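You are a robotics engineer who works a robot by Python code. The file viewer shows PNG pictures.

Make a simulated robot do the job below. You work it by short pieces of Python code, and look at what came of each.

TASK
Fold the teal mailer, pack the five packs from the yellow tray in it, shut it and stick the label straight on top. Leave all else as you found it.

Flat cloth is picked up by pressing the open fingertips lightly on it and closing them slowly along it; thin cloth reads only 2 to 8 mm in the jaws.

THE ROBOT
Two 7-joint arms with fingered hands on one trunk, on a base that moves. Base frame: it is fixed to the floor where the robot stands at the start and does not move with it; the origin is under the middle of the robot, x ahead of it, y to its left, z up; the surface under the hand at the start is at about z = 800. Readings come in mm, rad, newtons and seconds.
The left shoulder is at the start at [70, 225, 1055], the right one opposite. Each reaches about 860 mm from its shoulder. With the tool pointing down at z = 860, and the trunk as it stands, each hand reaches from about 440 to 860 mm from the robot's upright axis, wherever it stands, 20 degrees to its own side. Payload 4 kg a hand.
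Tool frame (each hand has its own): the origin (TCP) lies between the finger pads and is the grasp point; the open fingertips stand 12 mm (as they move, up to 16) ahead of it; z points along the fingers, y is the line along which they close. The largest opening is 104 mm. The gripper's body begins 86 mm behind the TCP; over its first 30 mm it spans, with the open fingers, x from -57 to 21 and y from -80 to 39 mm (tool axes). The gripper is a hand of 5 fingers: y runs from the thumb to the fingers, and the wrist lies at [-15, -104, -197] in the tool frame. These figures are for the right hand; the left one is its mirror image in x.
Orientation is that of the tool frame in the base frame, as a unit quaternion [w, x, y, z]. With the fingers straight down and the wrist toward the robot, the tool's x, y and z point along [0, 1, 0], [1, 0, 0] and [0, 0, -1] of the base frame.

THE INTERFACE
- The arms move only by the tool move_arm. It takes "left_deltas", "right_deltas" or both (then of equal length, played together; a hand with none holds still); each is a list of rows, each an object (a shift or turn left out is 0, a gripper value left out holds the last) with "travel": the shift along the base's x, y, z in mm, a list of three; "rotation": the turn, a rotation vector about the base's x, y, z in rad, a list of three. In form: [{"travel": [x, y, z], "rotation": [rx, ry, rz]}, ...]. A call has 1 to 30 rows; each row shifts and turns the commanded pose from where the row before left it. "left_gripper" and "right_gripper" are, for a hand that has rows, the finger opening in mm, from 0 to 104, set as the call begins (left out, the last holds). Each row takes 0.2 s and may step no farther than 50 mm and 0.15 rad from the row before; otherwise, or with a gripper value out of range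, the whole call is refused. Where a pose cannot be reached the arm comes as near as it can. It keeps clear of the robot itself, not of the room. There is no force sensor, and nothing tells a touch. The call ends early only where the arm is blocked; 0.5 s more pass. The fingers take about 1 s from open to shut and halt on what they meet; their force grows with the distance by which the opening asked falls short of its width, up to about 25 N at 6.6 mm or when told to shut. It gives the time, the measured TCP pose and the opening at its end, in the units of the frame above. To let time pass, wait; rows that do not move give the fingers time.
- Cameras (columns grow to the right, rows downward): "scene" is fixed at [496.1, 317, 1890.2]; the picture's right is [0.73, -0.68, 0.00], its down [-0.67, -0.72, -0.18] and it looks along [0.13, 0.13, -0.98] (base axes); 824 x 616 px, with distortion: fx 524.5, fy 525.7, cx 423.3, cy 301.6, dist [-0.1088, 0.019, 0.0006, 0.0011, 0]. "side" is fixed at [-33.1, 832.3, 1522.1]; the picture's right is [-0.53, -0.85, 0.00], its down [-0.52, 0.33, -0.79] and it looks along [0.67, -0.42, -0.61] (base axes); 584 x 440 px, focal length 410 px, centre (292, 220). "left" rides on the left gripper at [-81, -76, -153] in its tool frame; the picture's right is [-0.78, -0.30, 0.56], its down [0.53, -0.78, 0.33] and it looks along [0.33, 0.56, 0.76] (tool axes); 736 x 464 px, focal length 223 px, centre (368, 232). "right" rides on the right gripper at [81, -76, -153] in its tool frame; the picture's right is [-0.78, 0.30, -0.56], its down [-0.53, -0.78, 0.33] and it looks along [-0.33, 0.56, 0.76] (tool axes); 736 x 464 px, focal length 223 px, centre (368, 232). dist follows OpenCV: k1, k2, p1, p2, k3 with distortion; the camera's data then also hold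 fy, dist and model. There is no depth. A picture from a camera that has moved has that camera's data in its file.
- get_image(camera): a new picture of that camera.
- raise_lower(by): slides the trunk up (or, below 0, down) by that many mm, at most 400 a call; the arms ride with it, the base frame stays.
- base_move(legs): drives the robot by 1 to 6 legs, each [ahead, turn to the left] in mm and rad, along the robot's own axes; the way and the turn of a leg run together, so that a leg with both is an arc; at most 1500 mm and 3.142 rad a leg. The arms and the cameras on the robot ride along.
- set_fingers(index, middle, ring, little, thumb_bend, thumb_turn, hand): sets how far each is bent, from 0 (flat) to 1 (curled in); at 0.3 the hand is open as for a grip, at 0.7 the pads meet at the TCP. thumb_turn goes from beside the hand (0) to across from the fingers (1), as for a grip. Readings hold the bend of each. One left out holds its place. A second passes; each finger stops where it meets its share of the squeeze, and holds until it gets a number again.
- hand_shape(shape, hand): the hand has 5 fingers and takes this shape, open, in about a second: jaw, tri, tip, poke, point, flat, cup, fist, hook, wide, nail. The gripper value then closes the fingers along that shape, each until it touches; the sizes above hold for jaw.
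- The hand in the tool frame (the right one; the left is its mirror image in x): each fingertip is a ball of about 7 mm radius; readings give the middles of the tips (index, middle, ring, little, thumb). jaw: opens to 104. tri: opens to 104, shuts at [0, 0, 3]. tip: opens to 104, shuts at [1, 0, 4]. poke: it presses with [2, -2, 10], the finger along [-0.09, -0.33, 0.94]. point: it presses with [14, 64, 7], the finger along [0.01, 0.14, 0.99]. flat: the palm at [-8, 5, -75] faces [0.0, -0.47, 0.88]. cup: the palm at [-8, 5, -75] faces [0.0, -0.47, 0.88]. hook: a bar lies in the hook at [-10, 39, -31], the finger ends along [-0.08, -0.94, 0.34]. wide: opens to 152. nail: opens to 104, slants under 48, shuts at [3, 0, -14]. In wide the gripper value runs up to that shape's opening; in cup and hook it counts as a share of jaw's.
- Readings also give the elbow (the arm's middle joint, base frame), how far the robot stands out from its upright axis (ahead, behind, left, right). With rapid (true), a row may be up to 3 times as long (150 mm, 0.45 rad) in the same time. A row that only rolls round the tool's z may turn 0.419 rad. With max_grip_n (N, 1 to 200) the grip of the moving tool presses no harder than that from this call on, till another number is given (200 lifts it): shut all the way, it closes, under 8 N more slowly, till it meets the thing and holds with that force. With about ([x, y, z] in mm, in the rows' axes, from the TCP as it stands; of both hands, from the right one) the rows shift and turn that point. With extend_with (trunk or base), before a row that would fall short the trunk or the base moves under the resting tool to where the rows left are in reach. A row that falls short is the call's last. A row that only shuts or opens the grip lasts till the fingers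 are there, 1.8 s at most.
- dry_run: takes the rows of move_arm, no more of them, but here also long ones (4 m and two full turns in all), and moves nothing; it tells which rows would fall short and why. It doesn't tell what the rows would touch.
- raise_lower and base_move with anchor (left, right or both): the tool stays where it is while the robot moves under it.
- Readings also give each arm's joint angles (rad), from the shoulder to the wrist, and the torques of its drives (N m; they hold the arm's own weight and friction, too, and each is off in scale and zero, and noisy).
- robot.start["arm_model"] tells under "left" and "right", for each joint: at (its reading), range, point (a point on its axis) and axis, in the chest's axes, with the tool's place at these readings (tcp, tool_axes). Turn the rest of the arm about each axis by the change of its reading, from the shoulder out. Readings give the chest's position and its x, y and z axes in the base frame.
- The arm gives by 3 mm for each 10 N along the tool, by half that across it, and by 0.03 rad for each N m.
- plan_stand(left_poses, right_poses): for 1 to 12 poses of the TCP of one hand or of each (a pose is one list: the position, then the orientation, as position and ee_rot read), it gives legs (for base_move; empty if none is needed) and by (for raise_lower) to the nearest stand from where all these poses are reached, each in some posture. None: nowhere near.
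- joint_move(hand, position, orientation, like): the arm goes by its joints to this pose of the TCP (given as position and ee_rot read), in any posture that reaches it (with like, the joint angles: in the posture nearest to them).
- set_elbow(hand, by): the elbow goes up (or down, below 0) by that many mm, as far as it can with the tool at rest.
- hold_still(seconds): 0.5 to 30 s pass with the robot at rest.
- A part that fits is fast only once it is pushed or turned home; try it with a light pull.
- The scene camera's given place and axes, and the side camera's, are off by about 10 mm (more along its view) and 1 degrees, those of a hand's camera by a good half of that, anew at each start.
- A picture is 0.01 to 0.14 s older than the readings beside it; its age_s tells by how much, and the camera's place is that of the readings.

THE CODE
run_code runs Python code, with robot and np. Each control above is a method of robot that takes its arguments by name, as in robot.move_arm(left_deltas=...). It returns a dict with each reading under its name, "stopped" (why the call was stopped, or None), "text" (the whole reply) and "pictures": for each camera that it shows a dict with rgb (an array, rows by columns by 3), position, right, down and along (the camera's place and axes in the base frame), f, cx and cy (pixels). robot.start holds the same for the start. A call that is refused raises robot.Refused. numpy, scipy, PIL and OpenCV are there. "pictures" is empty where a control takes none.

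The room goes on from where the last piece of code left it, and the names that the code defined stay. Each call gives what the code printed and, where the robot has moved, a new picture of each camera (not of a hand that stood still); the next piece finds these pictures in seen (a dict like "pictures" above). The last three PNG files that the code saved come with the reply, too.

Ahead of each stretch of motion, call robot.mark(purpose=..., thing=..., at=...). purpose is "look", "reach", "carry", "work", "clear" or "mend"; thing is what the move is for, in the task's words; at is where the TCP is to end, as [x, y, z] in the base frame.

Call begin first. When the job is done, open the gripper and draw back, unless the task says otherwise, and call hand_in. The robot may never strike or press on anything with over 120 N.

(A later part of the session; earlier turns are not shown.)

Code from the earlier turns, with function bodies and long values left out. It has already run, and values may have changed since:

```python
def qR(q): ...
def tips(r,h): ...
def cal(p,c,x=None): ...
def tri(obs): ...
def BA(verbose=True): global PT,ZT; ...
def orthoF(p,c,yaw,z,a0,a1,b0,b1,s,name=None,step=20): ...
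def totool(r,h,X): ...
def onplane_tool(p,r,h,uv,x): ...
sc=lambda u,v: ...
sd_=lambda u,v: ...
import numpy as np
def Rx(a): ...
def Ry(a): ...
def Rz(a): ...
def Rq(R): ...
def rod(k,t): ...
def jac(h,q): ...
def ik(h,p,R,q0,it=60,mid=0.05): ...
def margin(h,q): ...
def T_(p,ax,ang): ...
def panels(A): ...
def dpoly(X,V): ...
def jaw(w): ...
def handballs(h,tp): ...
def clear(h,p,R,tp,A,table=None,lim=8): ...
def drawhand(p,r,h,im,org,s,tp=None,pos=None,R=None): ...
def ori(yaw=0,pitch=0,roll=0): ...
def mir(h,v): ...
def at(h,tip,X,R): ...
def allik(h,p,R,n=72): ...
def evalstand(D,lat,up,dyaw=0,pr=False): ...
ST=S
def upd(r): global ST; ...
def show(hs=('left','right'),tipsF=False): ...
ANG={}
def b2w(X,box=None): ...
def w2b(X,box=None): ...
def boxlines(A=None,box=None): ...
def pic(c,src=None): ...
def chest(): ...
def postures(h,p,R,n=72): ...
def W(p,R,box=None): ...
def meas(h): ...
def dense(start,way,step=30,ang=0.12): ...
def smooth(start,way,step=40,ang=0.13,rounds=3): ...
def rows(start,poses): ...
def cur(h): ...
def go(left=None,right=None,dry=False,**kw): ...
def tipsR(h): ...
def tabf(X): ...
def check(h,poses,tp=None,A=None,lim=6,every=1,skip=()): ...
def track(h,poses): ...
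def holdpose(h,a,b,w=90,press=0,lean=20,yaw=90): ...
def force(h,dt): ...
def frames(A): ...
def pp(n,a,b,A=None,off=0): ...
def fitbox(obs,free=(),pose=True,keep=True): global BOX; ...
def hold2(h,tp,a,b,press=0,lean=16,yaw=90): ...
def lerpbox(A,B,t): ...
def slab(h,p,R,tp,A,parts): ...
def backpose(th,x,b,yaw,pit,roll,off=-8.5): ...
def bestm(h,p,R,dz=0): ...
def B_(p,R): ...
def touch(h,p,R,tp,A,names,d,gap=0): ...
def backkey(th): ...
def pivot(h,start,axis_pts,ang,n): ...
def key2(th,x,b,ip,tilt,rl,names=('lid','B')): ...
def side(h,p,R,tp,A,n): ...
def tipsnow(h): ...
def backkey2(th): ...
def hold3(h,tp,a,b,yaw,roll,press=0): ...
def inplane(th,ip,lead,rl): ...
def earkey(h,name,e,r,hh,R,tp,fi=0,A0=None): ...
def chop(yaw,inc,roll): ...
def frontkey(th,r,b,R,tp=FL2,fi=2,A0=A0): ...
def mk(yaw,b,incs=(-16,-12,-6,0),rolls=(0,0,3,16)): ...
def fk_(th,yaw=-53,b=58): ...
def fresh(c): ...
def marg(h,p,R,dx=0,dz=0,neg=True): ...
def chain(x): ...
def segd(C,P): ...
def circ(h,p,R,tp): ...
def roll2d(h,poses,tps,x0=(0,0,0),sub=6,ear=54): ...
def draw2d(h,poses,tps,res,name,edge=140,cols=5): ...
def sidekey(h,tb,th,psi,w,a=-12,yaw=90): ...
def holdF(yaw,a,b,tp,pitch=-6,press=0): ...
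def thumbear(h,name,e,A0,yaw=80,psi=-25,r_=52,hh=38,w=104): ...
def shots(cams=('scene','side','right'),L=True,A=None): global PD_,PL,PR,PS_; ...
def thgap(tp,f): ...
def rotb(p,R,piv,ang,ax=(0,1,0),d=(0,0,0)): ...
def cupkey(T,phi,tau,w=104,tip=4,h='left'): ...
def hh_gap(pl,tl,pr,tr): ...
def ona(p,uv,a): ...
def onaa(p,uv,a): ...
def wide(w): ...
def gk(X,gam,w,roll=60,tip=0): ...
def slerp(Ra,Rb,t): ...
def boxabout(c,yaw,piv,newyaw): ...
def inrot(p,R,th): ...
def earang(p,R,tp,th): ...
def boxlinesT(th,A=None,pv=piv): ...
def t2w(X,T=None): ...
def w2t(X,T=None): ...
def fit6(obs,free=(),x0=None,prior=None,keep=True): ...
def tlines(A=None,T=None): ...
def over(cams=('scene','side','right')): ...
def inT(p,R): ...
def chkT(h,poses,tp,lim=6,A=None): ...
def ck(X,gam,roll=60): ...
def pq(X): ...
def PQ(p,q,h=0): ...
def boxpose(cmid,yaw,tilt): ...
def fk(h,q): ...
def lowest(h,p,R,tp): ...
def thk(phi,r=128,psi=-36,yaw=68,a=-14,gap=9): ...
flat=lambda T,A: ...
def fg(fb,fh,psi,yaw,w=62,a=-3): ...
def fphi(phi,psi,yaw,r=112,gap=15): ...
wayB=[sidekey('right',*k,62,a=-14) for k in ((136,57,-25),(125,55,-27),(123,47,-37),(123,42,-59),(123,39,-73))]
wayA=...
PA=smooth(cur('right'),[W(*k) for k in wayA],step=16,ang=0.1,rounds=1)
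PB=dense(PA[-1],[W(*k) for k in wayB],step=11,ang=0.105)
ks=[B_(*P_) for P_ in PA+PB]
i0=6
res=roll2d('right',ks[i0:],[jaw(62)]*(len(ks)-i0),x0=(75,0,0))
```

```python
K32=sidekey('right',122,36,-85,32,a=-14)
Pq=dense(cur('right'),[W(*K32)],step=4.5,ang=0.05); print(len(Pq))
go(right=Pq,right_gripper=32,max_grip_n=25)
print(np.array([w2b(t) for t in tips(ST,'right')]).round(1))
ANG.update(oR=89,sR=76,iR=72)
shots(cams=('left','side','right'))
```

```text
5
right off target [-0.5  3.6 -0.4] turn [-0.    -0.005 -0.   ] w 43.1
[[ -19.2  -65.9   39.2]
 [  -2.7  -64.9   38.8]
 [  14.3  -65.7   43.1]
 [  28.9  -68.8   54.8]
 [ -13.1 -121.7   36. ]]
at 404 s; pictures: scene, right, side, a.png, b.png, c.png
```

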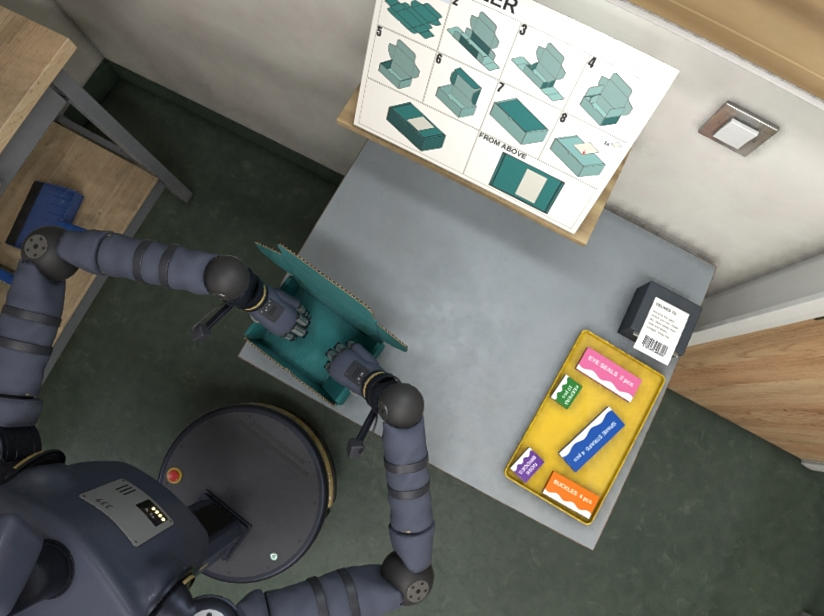

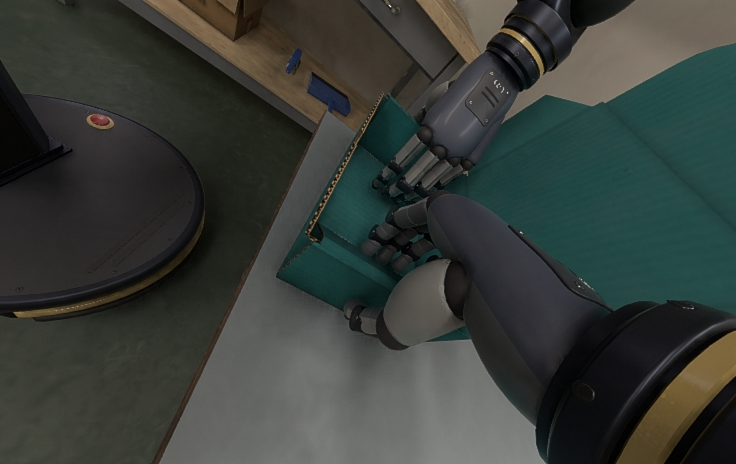

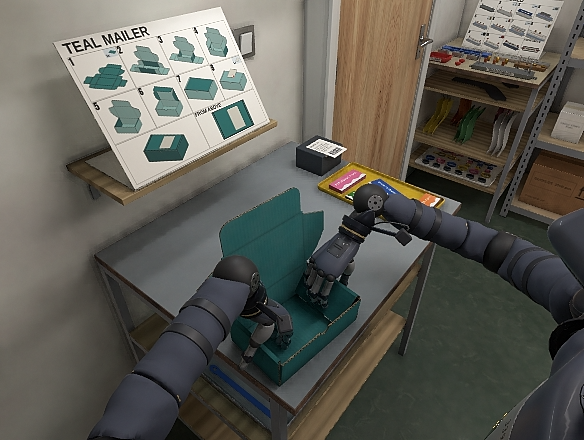

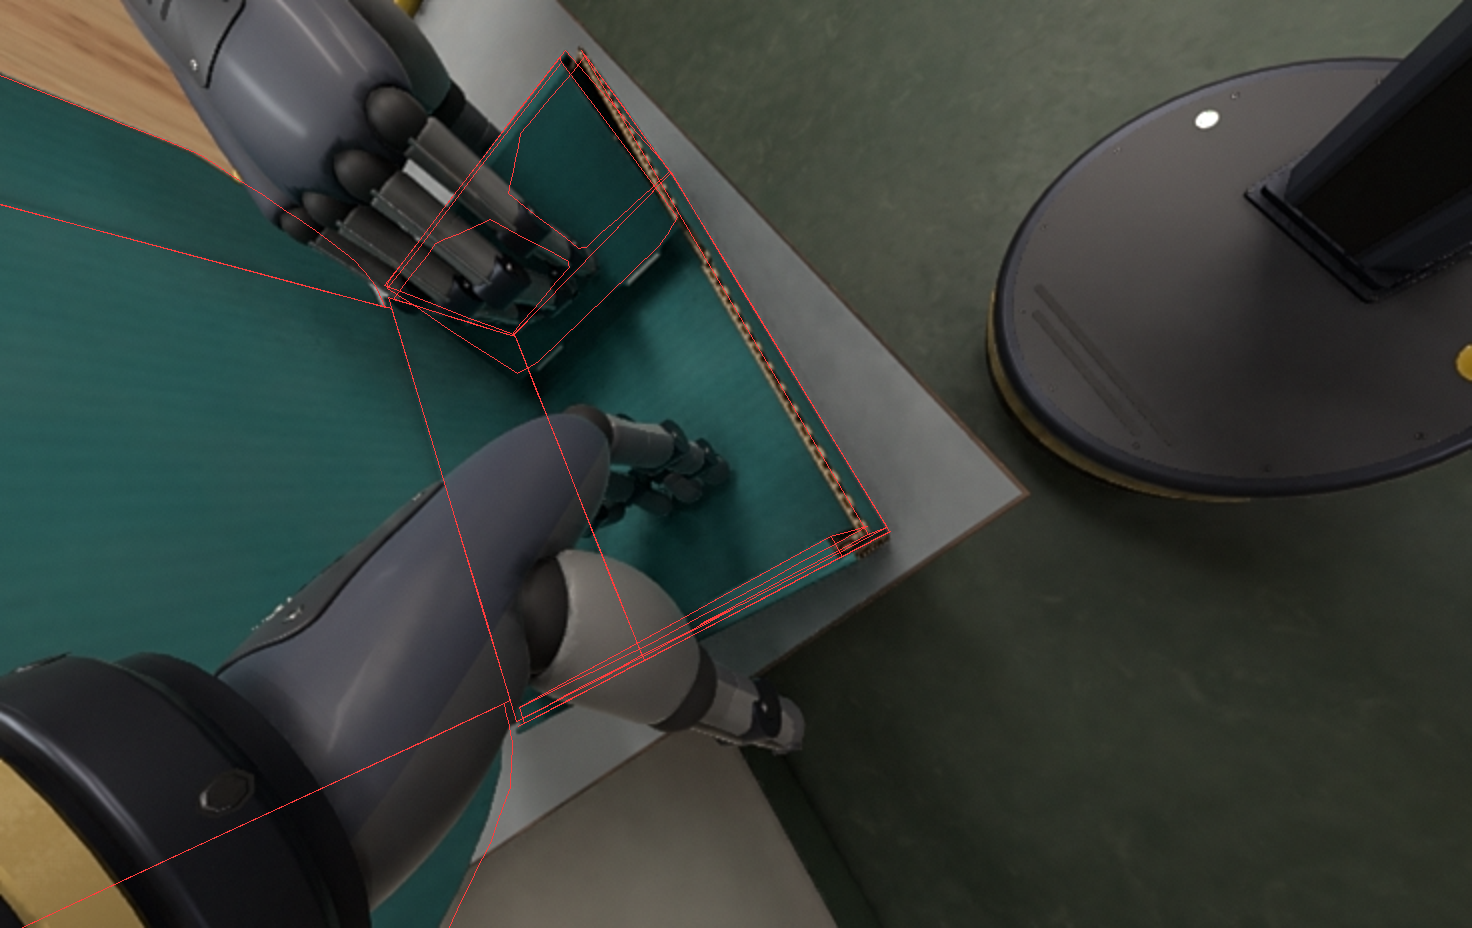

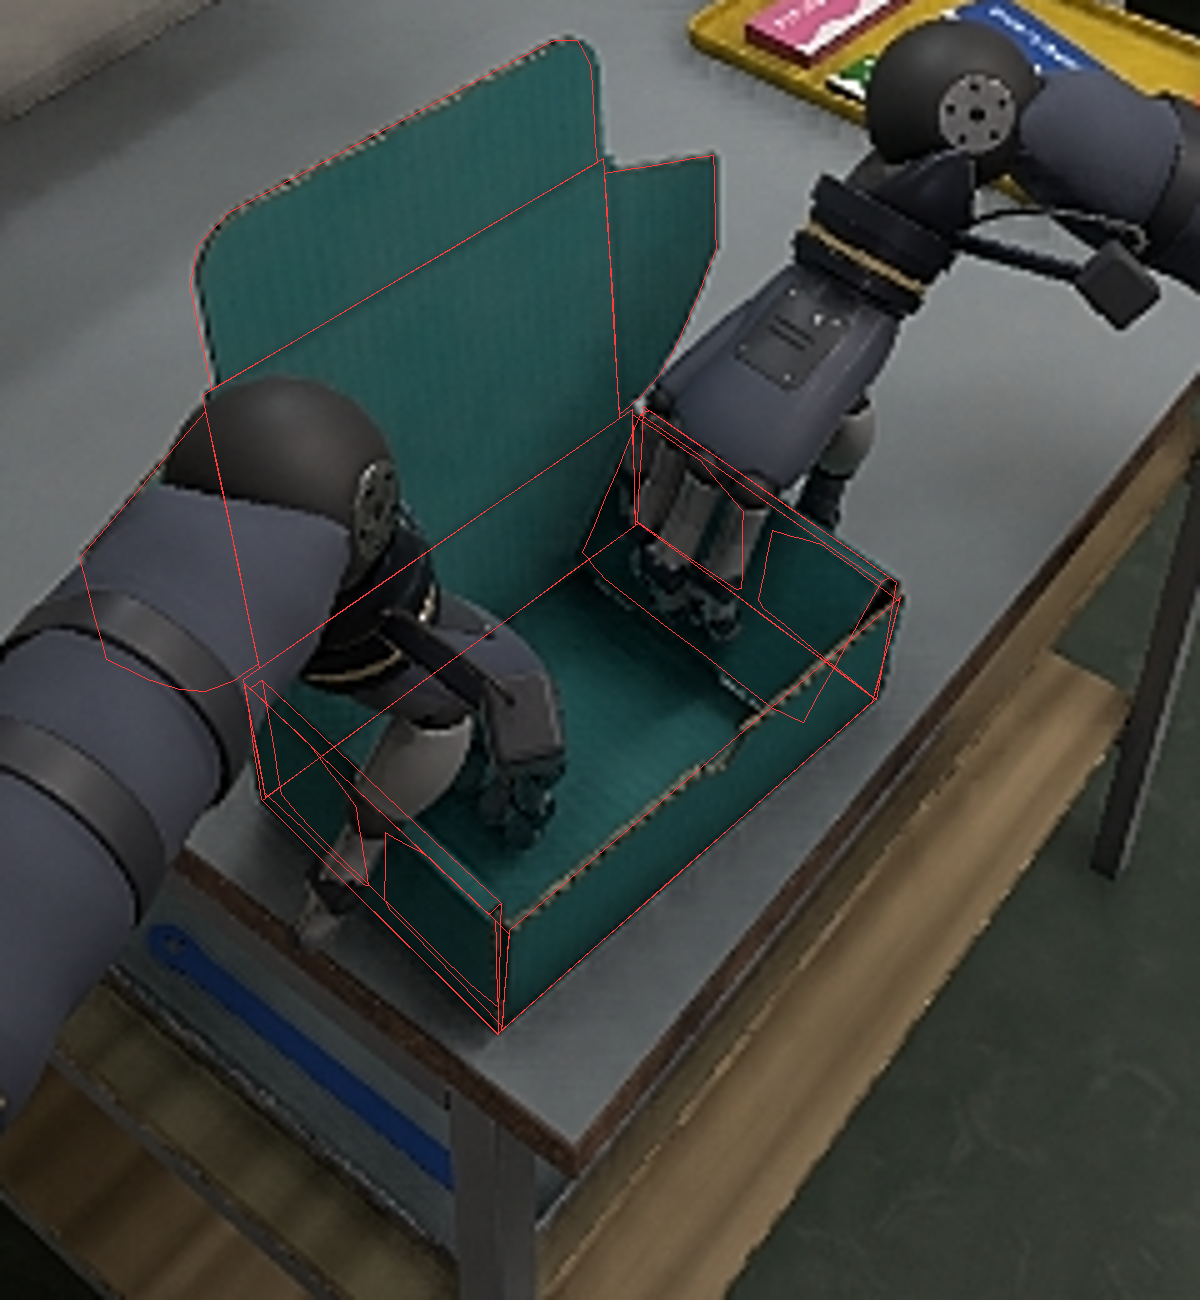

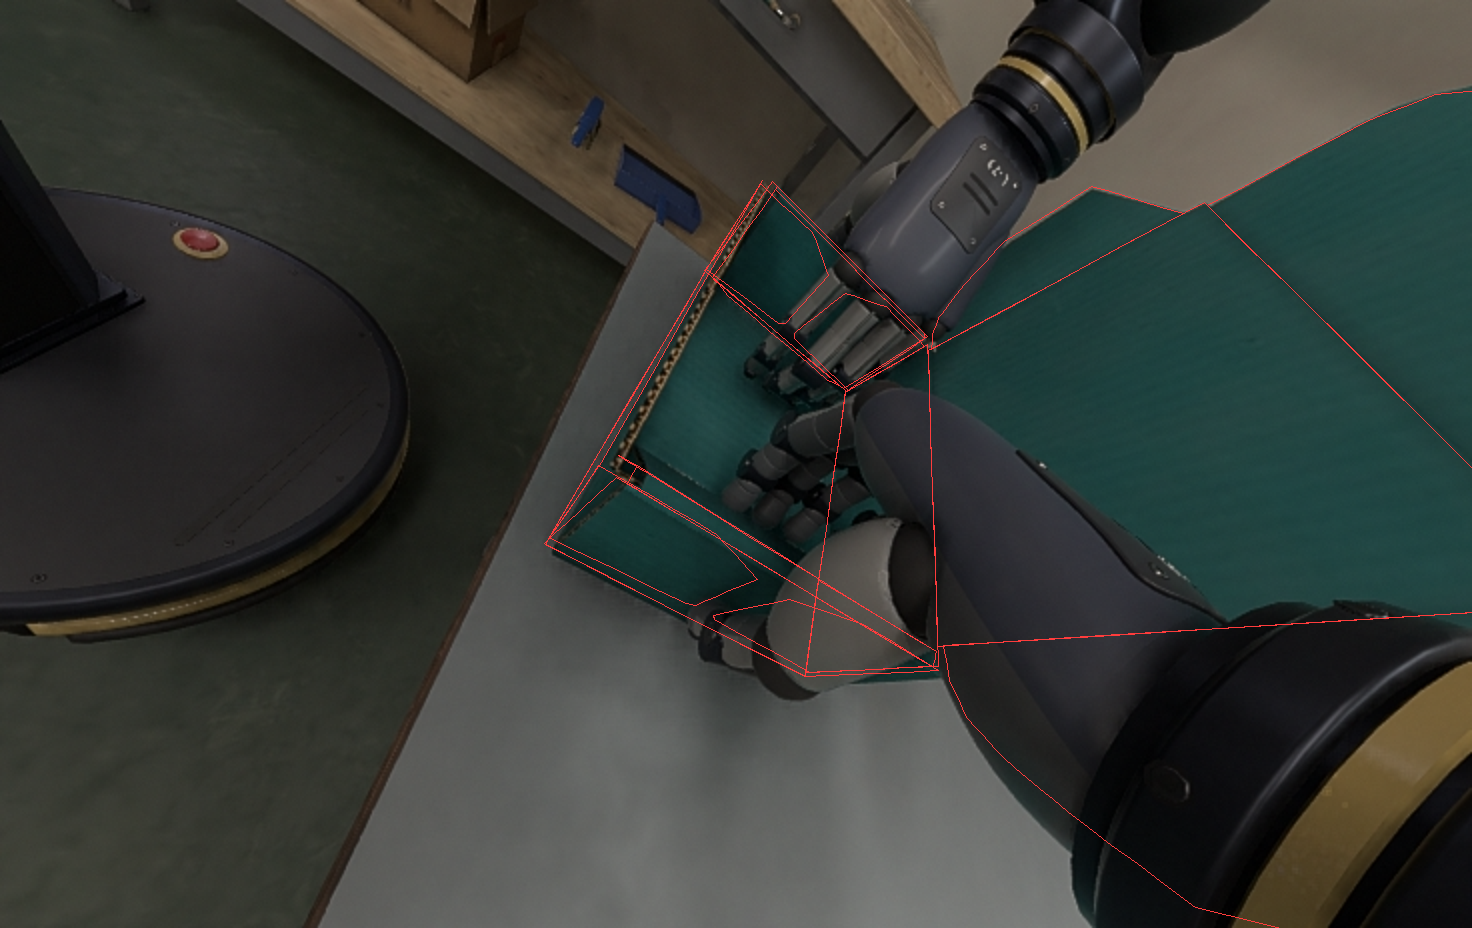

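```python
pRc,RRc=B_(*cur('right')); print(pRc.round(1))
def rk(b,h,psi): return (np.array([-14,b,h],float),ori(90,90+psi))
ks=[rk(-100,38,-86),rk(-102.5,37.5,-87),rk(-104,37,-87),rk(-105.5,37.5,-84),rk(-106.5,38,-80.5),rk(-107.5,38.5,-77),rk(-108.5,39,-73.5),rk(-109,39,-70),rk(-109,39,-70),rk(-109,39,-70)]
go(right=[W(*k) for k in ks],right_gripper=0,max_grip_n=25)
print(np.array([w2b(t) for t in tips(ST,'right')]).round(1))
ANG.update(oR=90,sR=90,iR=90)
shots(cams=('left','side','right'))
```

```text
[-14.  -98.3  40.8]
right off target [ 1.7 -0.8 -2.8] turn [-0.007 -0.004  0.   ] w 16.2
[[ -18.5  -99.2   37.4]
 [  -1.7  -99.8   38.7]
 [  14.8  -98.6   41.2]
 [  29.7 -100.3   53.2]
 [ -12.5 -118.5   32.7]]
at 407 s; pictures: scene, right, side, a.png, b.png, c.png
```

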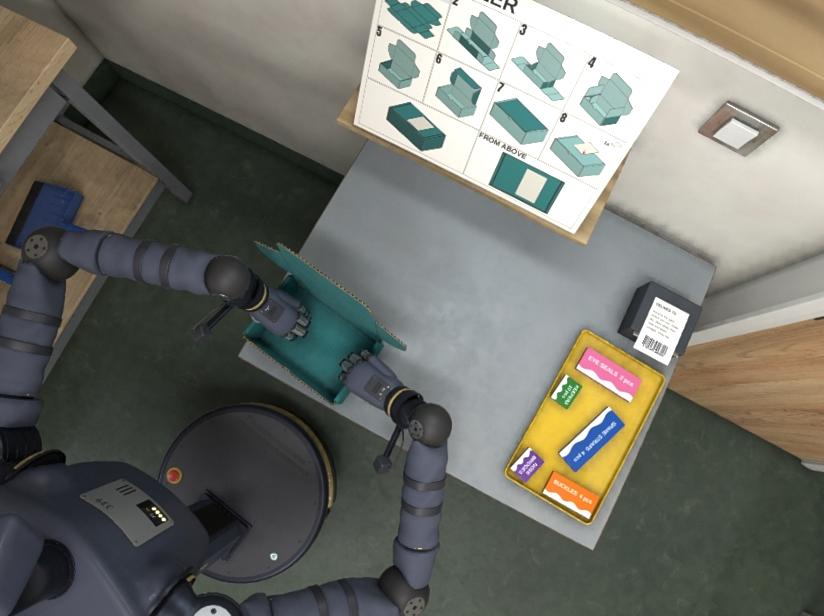

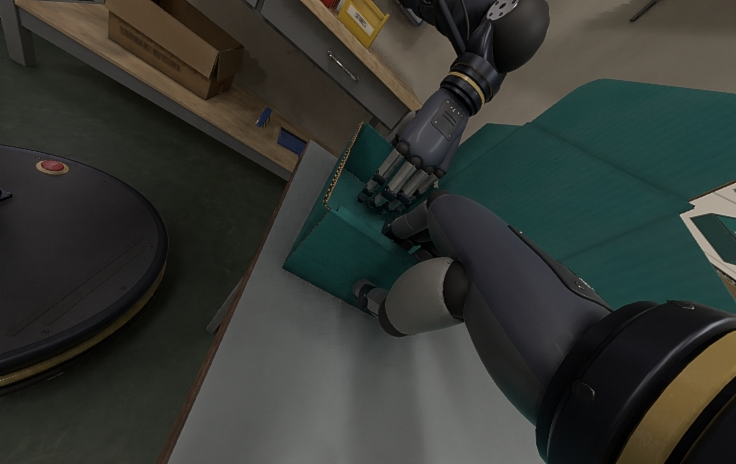

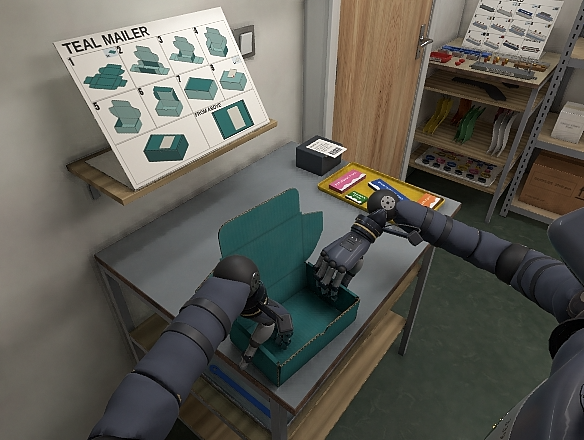

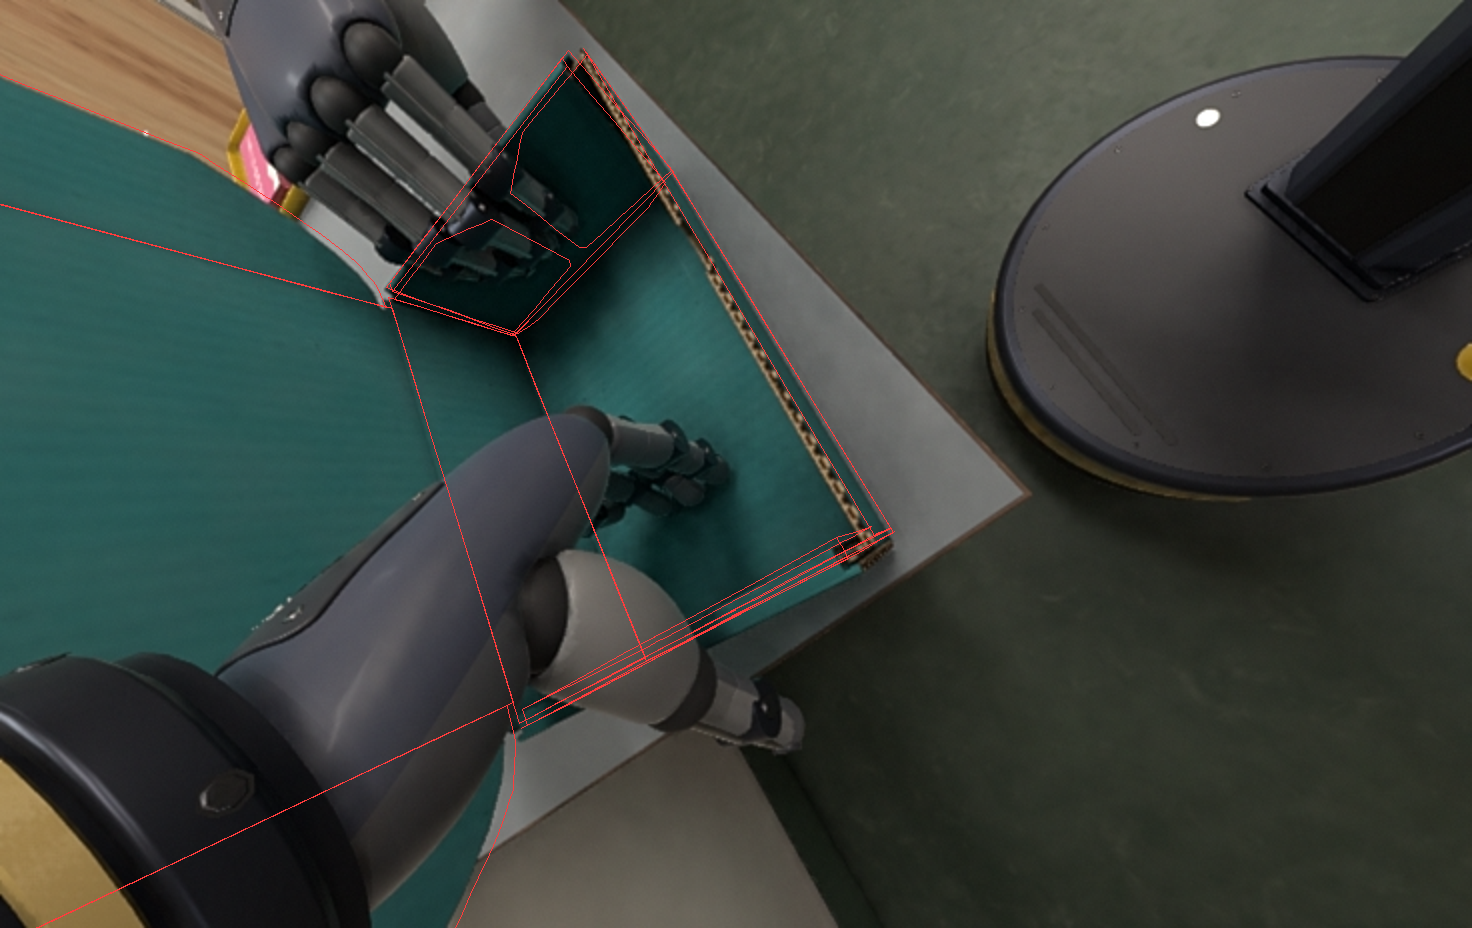

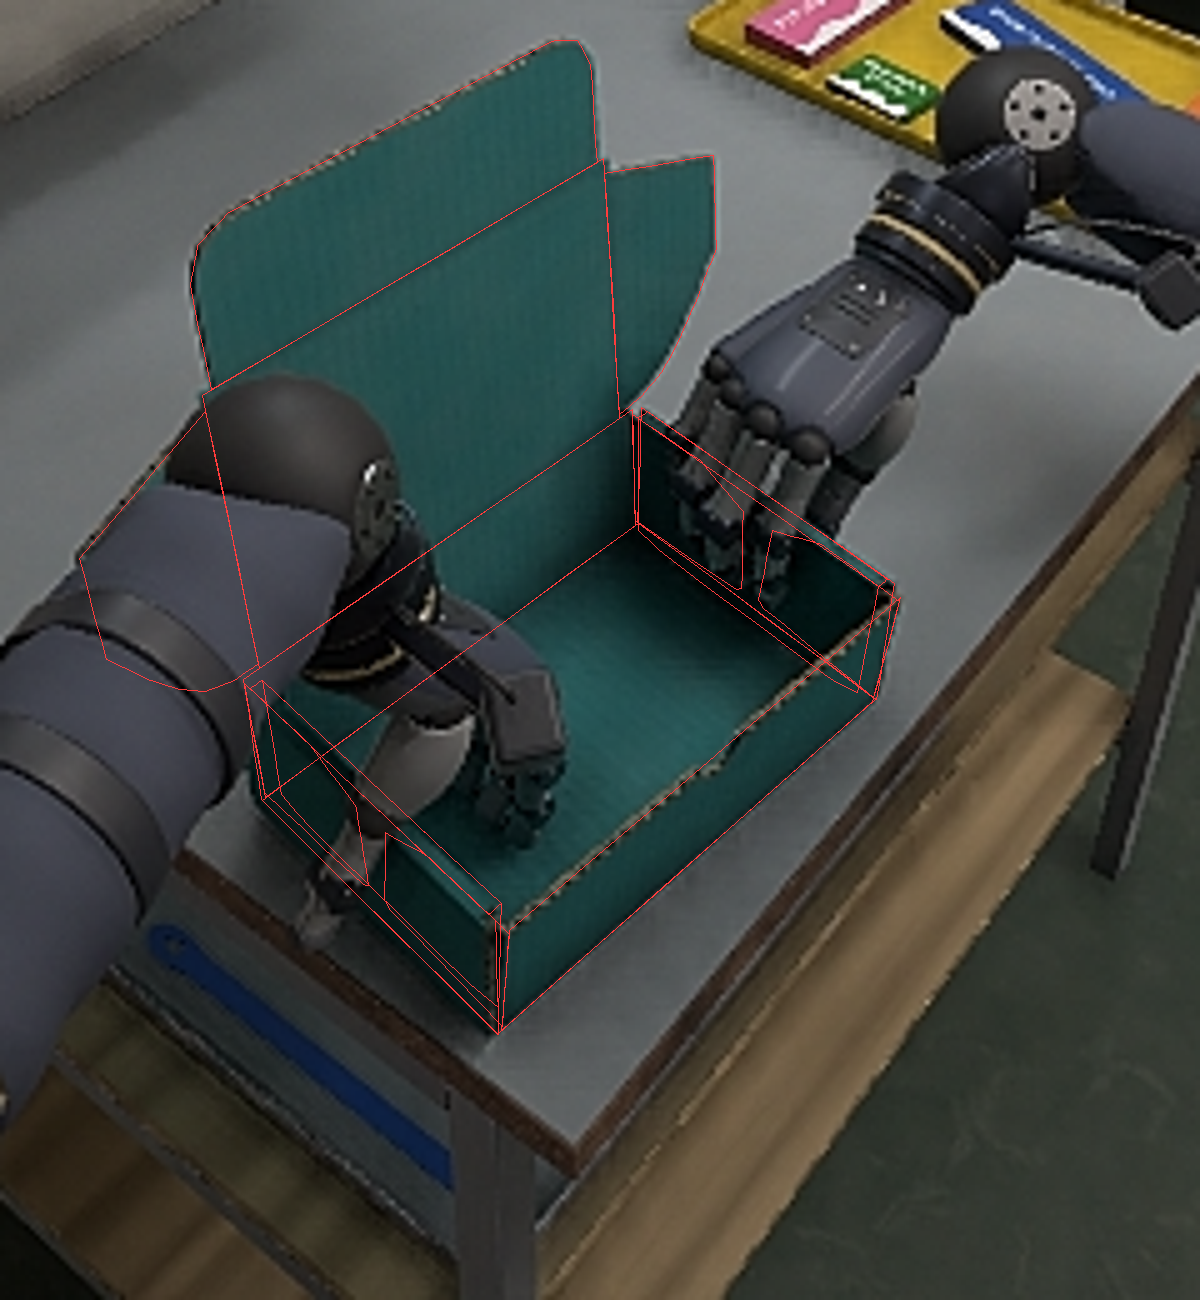

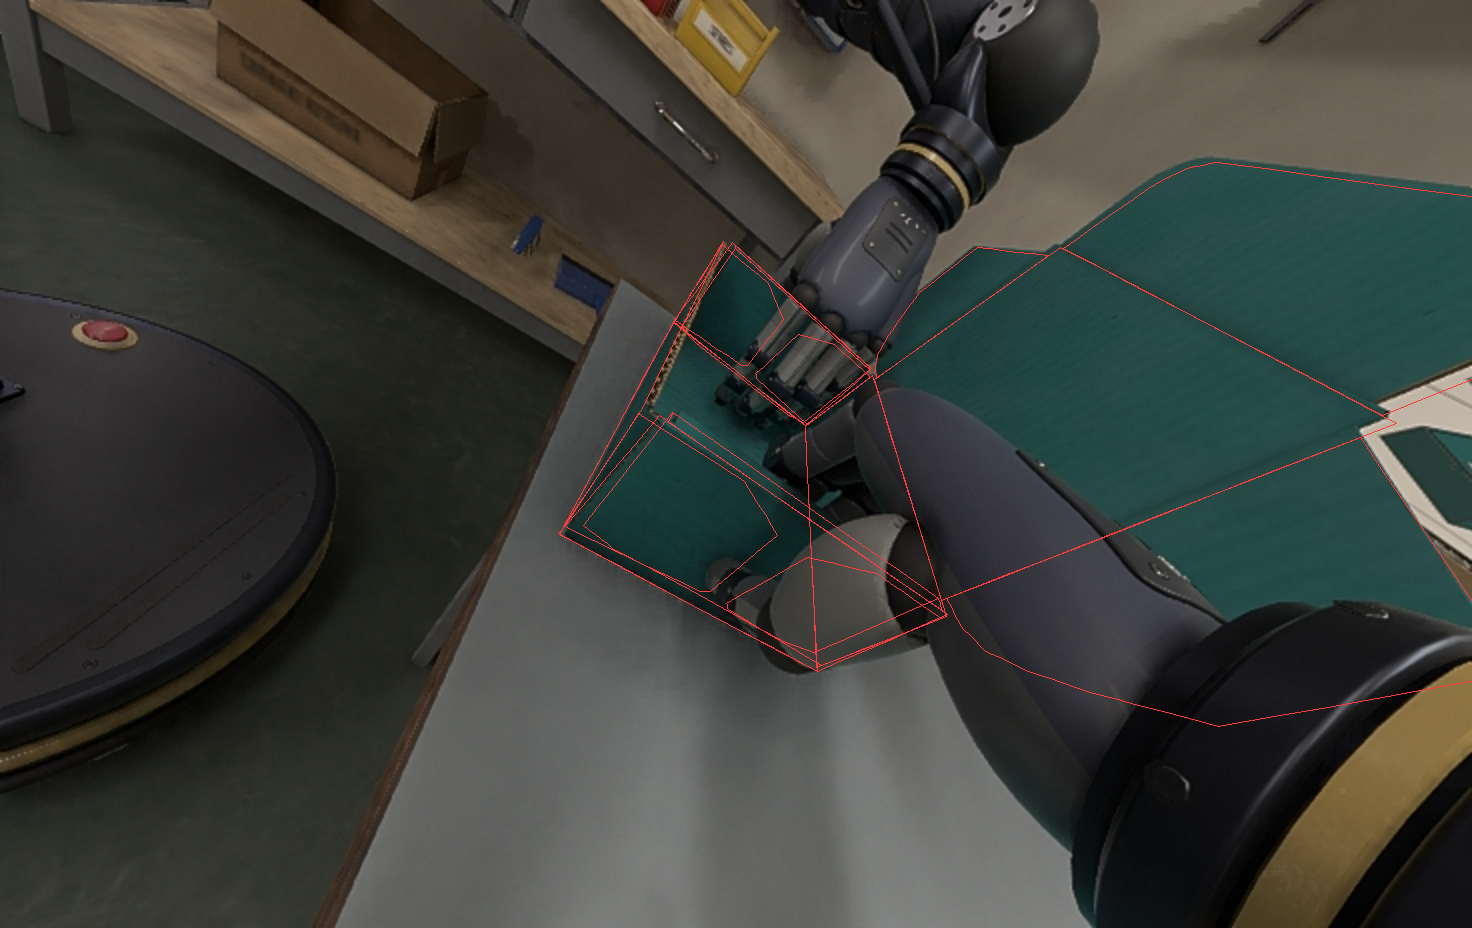

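```python
ks=[rk(-109.5,37.5,-75),rk(-110,35.5,-80),rk(-110,33,-85),rk(-110,30.5,-86)]
go(right=[W(*k) for k in ks])
print(np.array([w2b(t) for t in tips(ST,'right')]).round(1))
PL=fresh('left'); PD_=fresh('side'); PS_=fresh('scene')
from PIL import Image
def zoom(pc,x0,y0,x1,y1,s,name,gain=1.0,gamma=1.0):
    a=np.asarray(pc['rgb'])[y0:y1,x0:x1].astype(float)/255; a=np.clip((a*gain)**gamma,0,1)
    Image.fromarray((a*255).astype('uint8')).resize(((x1-x0)*s,(y1-y0)*s),Image.BICUBIC).save(name)
zoom(PL,230,60,370,190,9,'a.png',2.5,0.7)
zoom(PD_,290,260,370,330,14,'b.png',2.5,0.7)
zoom(PS_,230,290,400,415,8,'c.png',1.6,0.8)
```

```text
right off target [-0.3  2.7  6.5] turn [ 0.001 -0.007 -0.003] w 12.0
[[ -17.9  -98.3   35.6]
 [  -2.   -98.    36.4]
 [  13.9  -97.1   38.8]
 [  28.4  -97.3   51.5]
 [ -13.2 -117.3   35.2]]
at 408 s; pictures: scene, right, side, a.png, b.png, c.png
```

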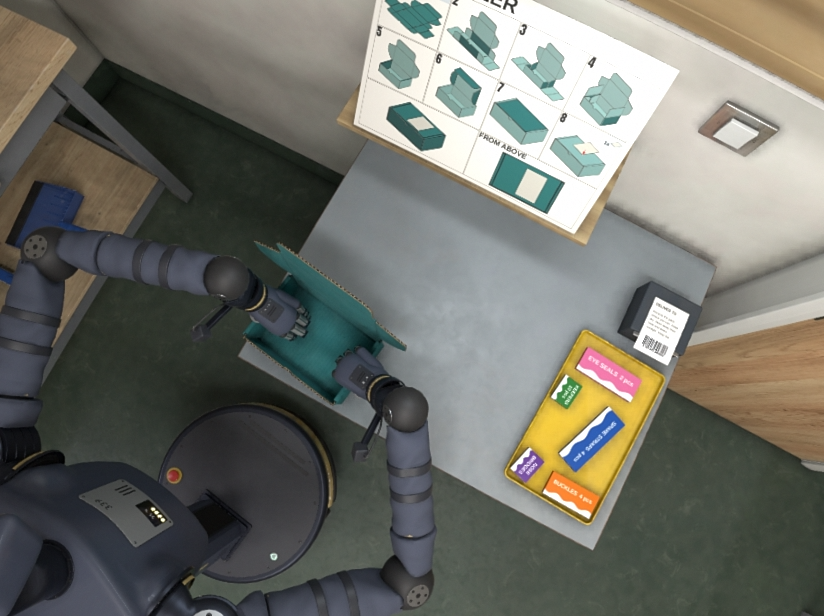

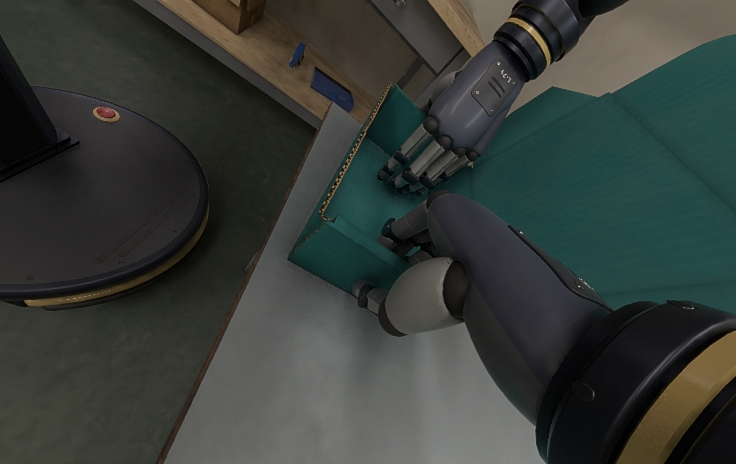

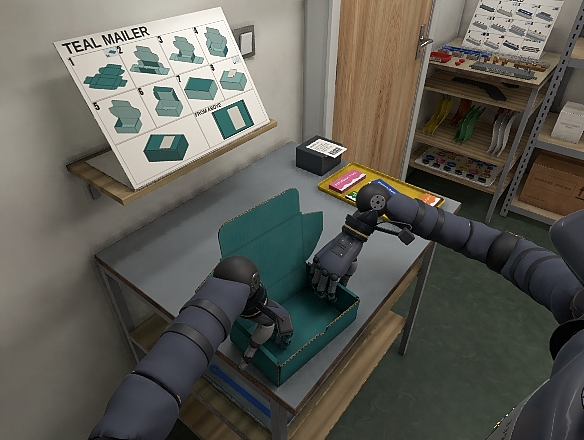

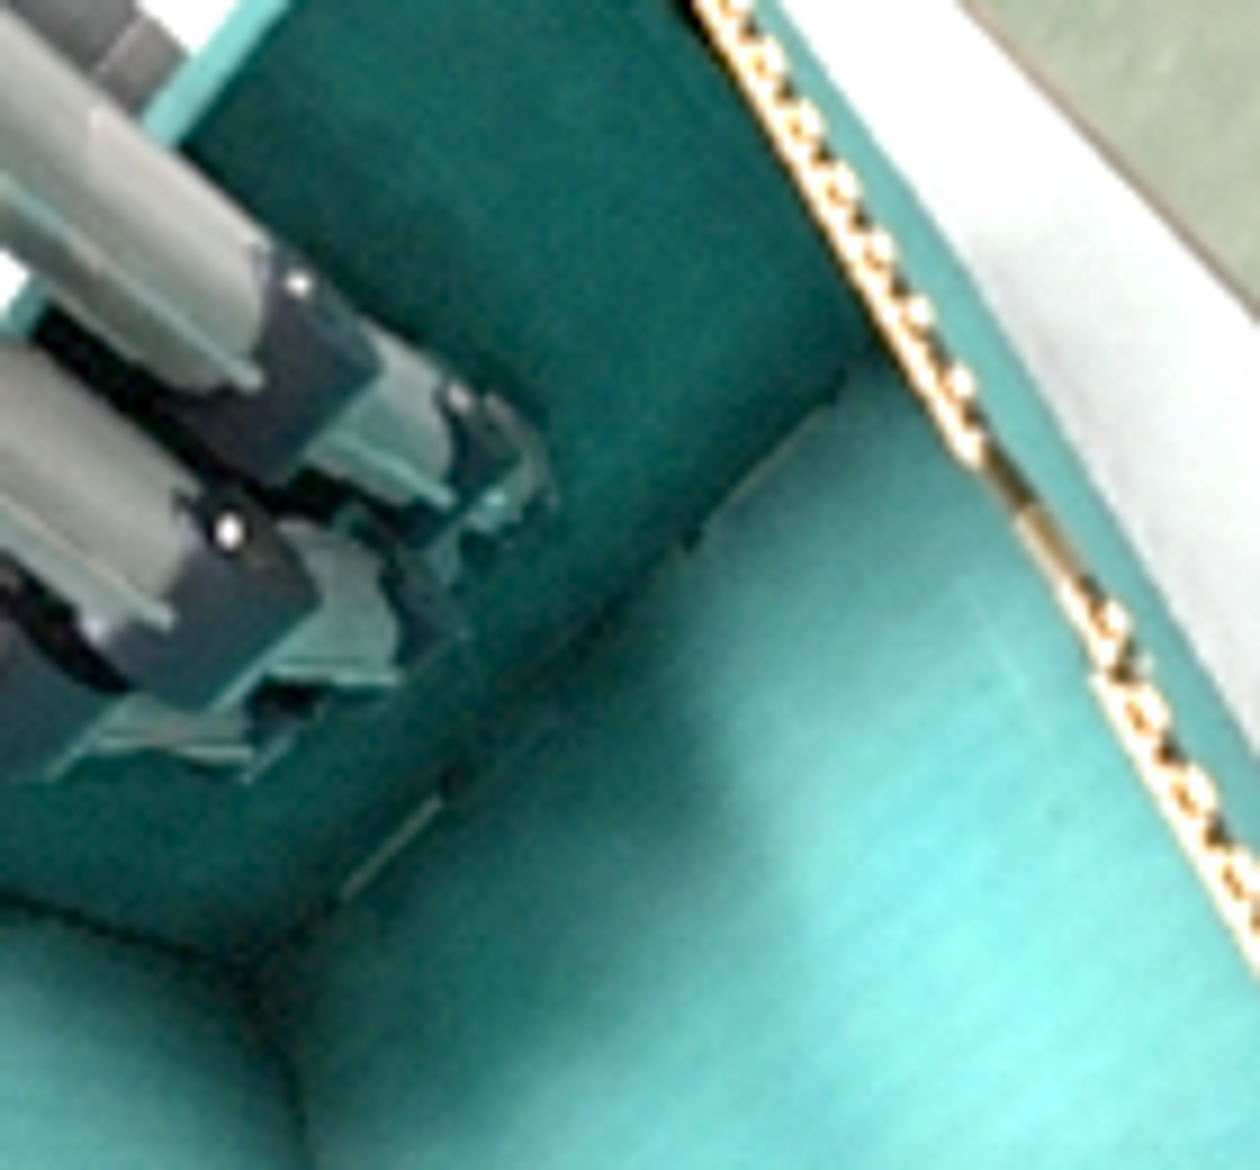

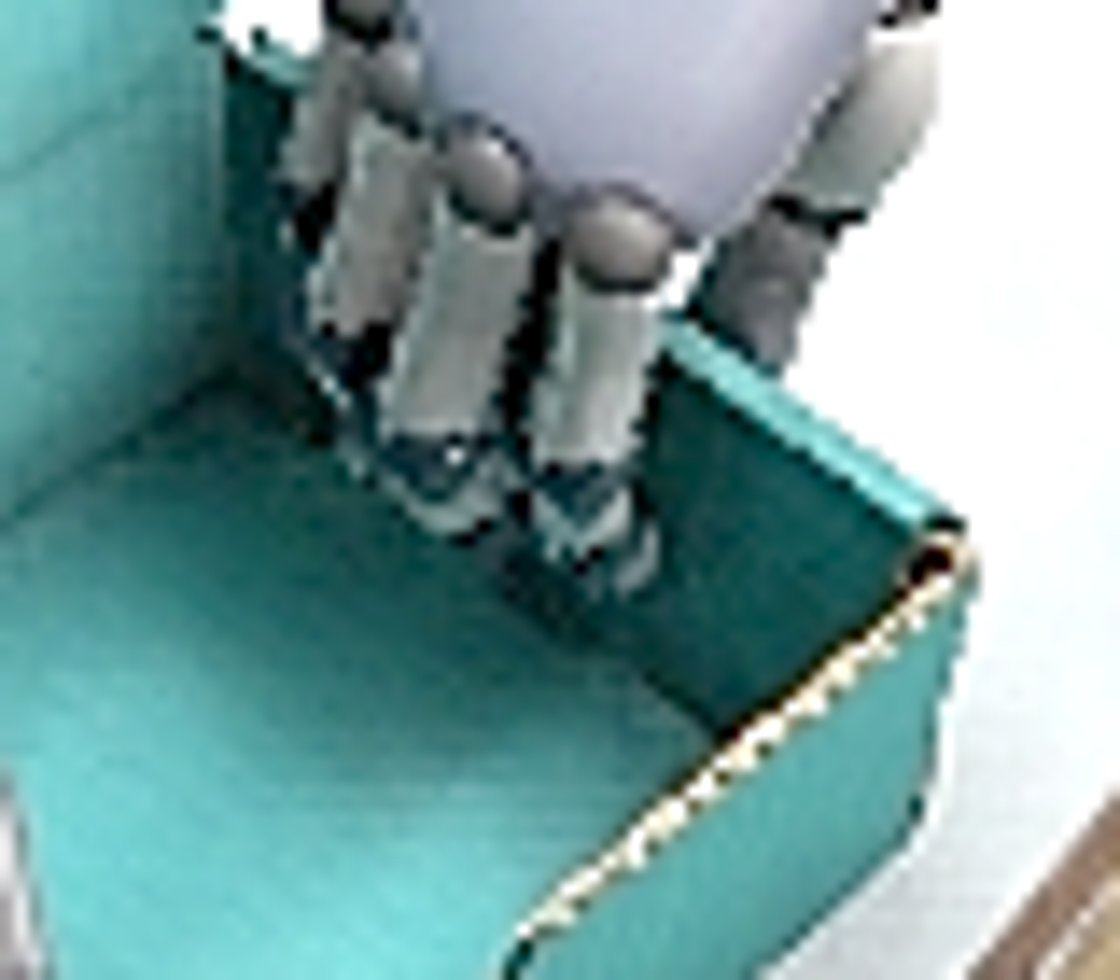

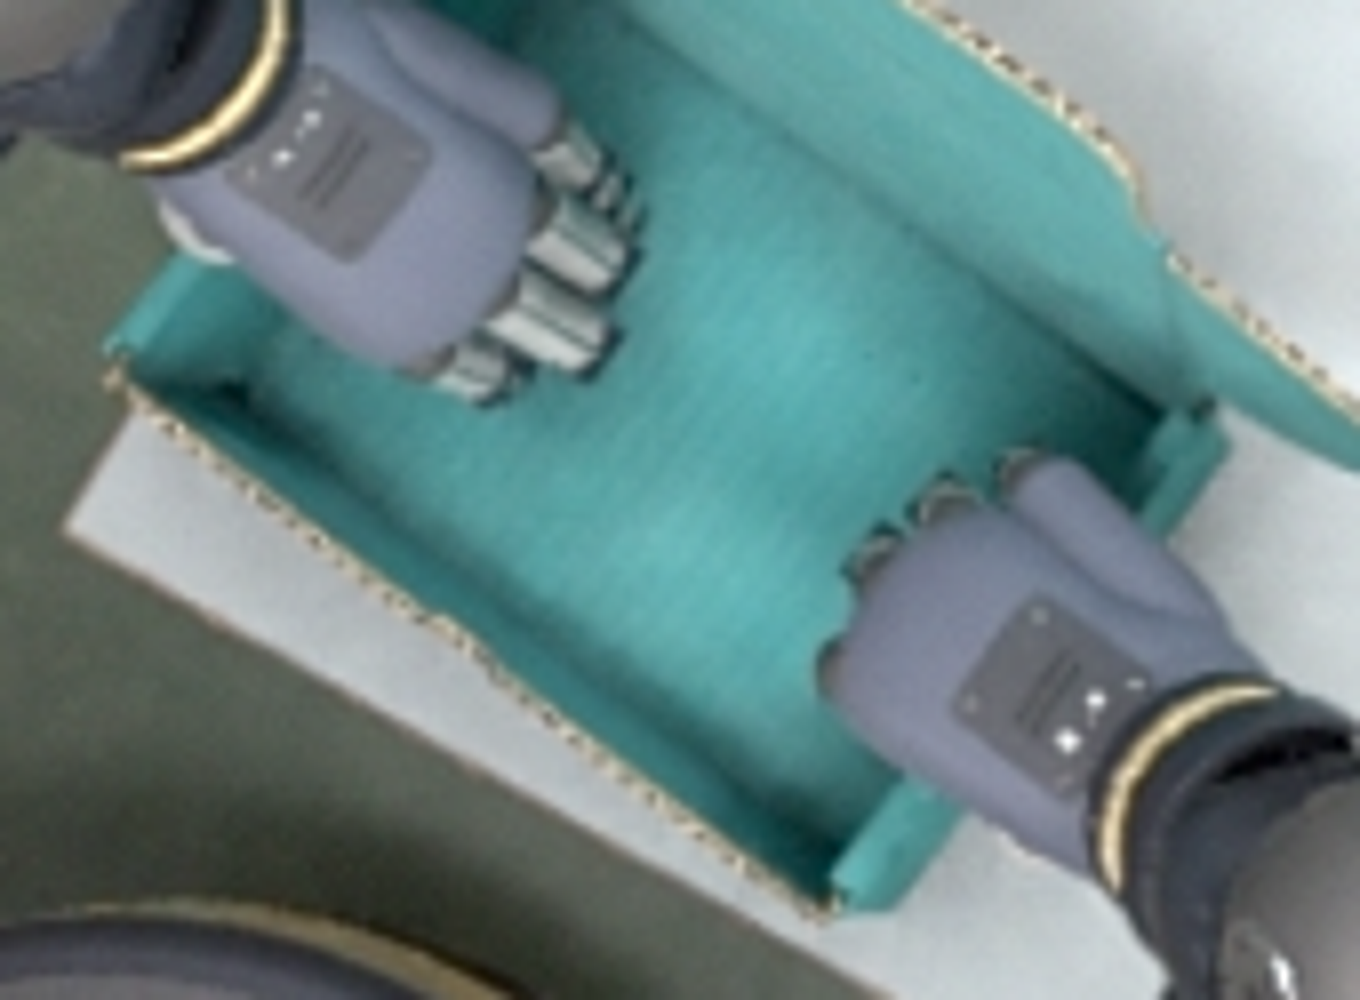

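```python
zoom(PS_,345,0,690,240,4,'a.png',0.9)
zoom(PD_,45,0,275,200,6,'b.png',0.9)
zoom(PS_,495,270,715,535,5,'c.png',1.0)
print({k:np.round(v,1).tolist() for k,v in PT.items()})
```

```text
{'LB': [557.9, 623.7, 801.9], 'LBE': [605.5, 693.4, 799.8], 'LD': [734.4, 694.4, 799.6], 'LF': [411.9, 609.8, 801.8], 'LFE': [352.6, 669.4, 802.6], 'LIb': [535.8, 773.6, 801.7], 'LIf': [404.9, 761.4, 803.4], 'Nr': [353.2, 480.0, 801.2], 'RB': [578.5, 399.8, 802.2], 'RBE': [638.2, 340.2, 800.3], 'RD': [764.8, 363.4, 800.4], 'RF': [433.1, 386.7, 801.5], 'RFE': [387.1, 315.9, 800.7], 'RIb': [585.8, 247.7, 800.4], 'RIf': [455.5, 235.5, 800.1], 'RL': [788.4, 429.5, 799.0], 'ROb': [585.0, 325.2, 800.7], 'ROf': [441.0, 311.2, 800.7], 'Tfl': [894.7, 855.1, 799.6], 'Tfr': [1171.7, 85.8, 799.8], 'Tnl': [280.1, 634.7, 799.9], 'Tnr': [555.0, -133.8, 799.7], 'b1': [775.2, 47.3, 812.0], 'b2': [773.2, -0.8, 813.1], 'b3': [634.1, 5.2, 816.1], 'b4': [635.5, 51.1, 811.2], 'd4': [902.0, 139.0, 799.9], 'dt2': [1039.5, 68.0, 874.3], 'g1': [756.7, 152.4, 810.7], 'g2': [764.3, 114.8, 813.2], 'g3': [708.7, 103.1, 812.8], 'g4': [700.5, 141.3, 812.1], 'l1': [984.1, 147.2, 872.4], 'l2': [1011.1, 74.8, 870.4], 'l3': [902.8, 37.2, 871.7], 'l4': [877.0, 108.3, 870.7], 'o1': [603.1, 34.0, 811.9], 'o2': [636.8, -63.9, 813.2], 'o3': [590.8, -78.8, 815.1], 'o4': [560.4, 18.5, 810.8], 'p1': [827.3, 162.5, 815.2], 'p2': [862.2, 38.2, 814.9], 'p3': [813.1, 24.1, 816.2], 'p4': [780.0, 148.8, 814.8], 'sLb': [522.9, 614.6, 801.8], 'sLf': [447.8, 607.5, 801.9], 'sRb': [542.8, 402.0, 801.9], 'sRf': [467.7, 394.9, 801.6], 'v1': [599.0, 102.1, 814.7], 'v2': [602.0, 61.8, 817.1], 'v3': [547.8, 56.7, 814.4], 'v4': [544.4, 96.7, 812.7]}
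at 408 s; pictures: a.png, b.png, c.png
```

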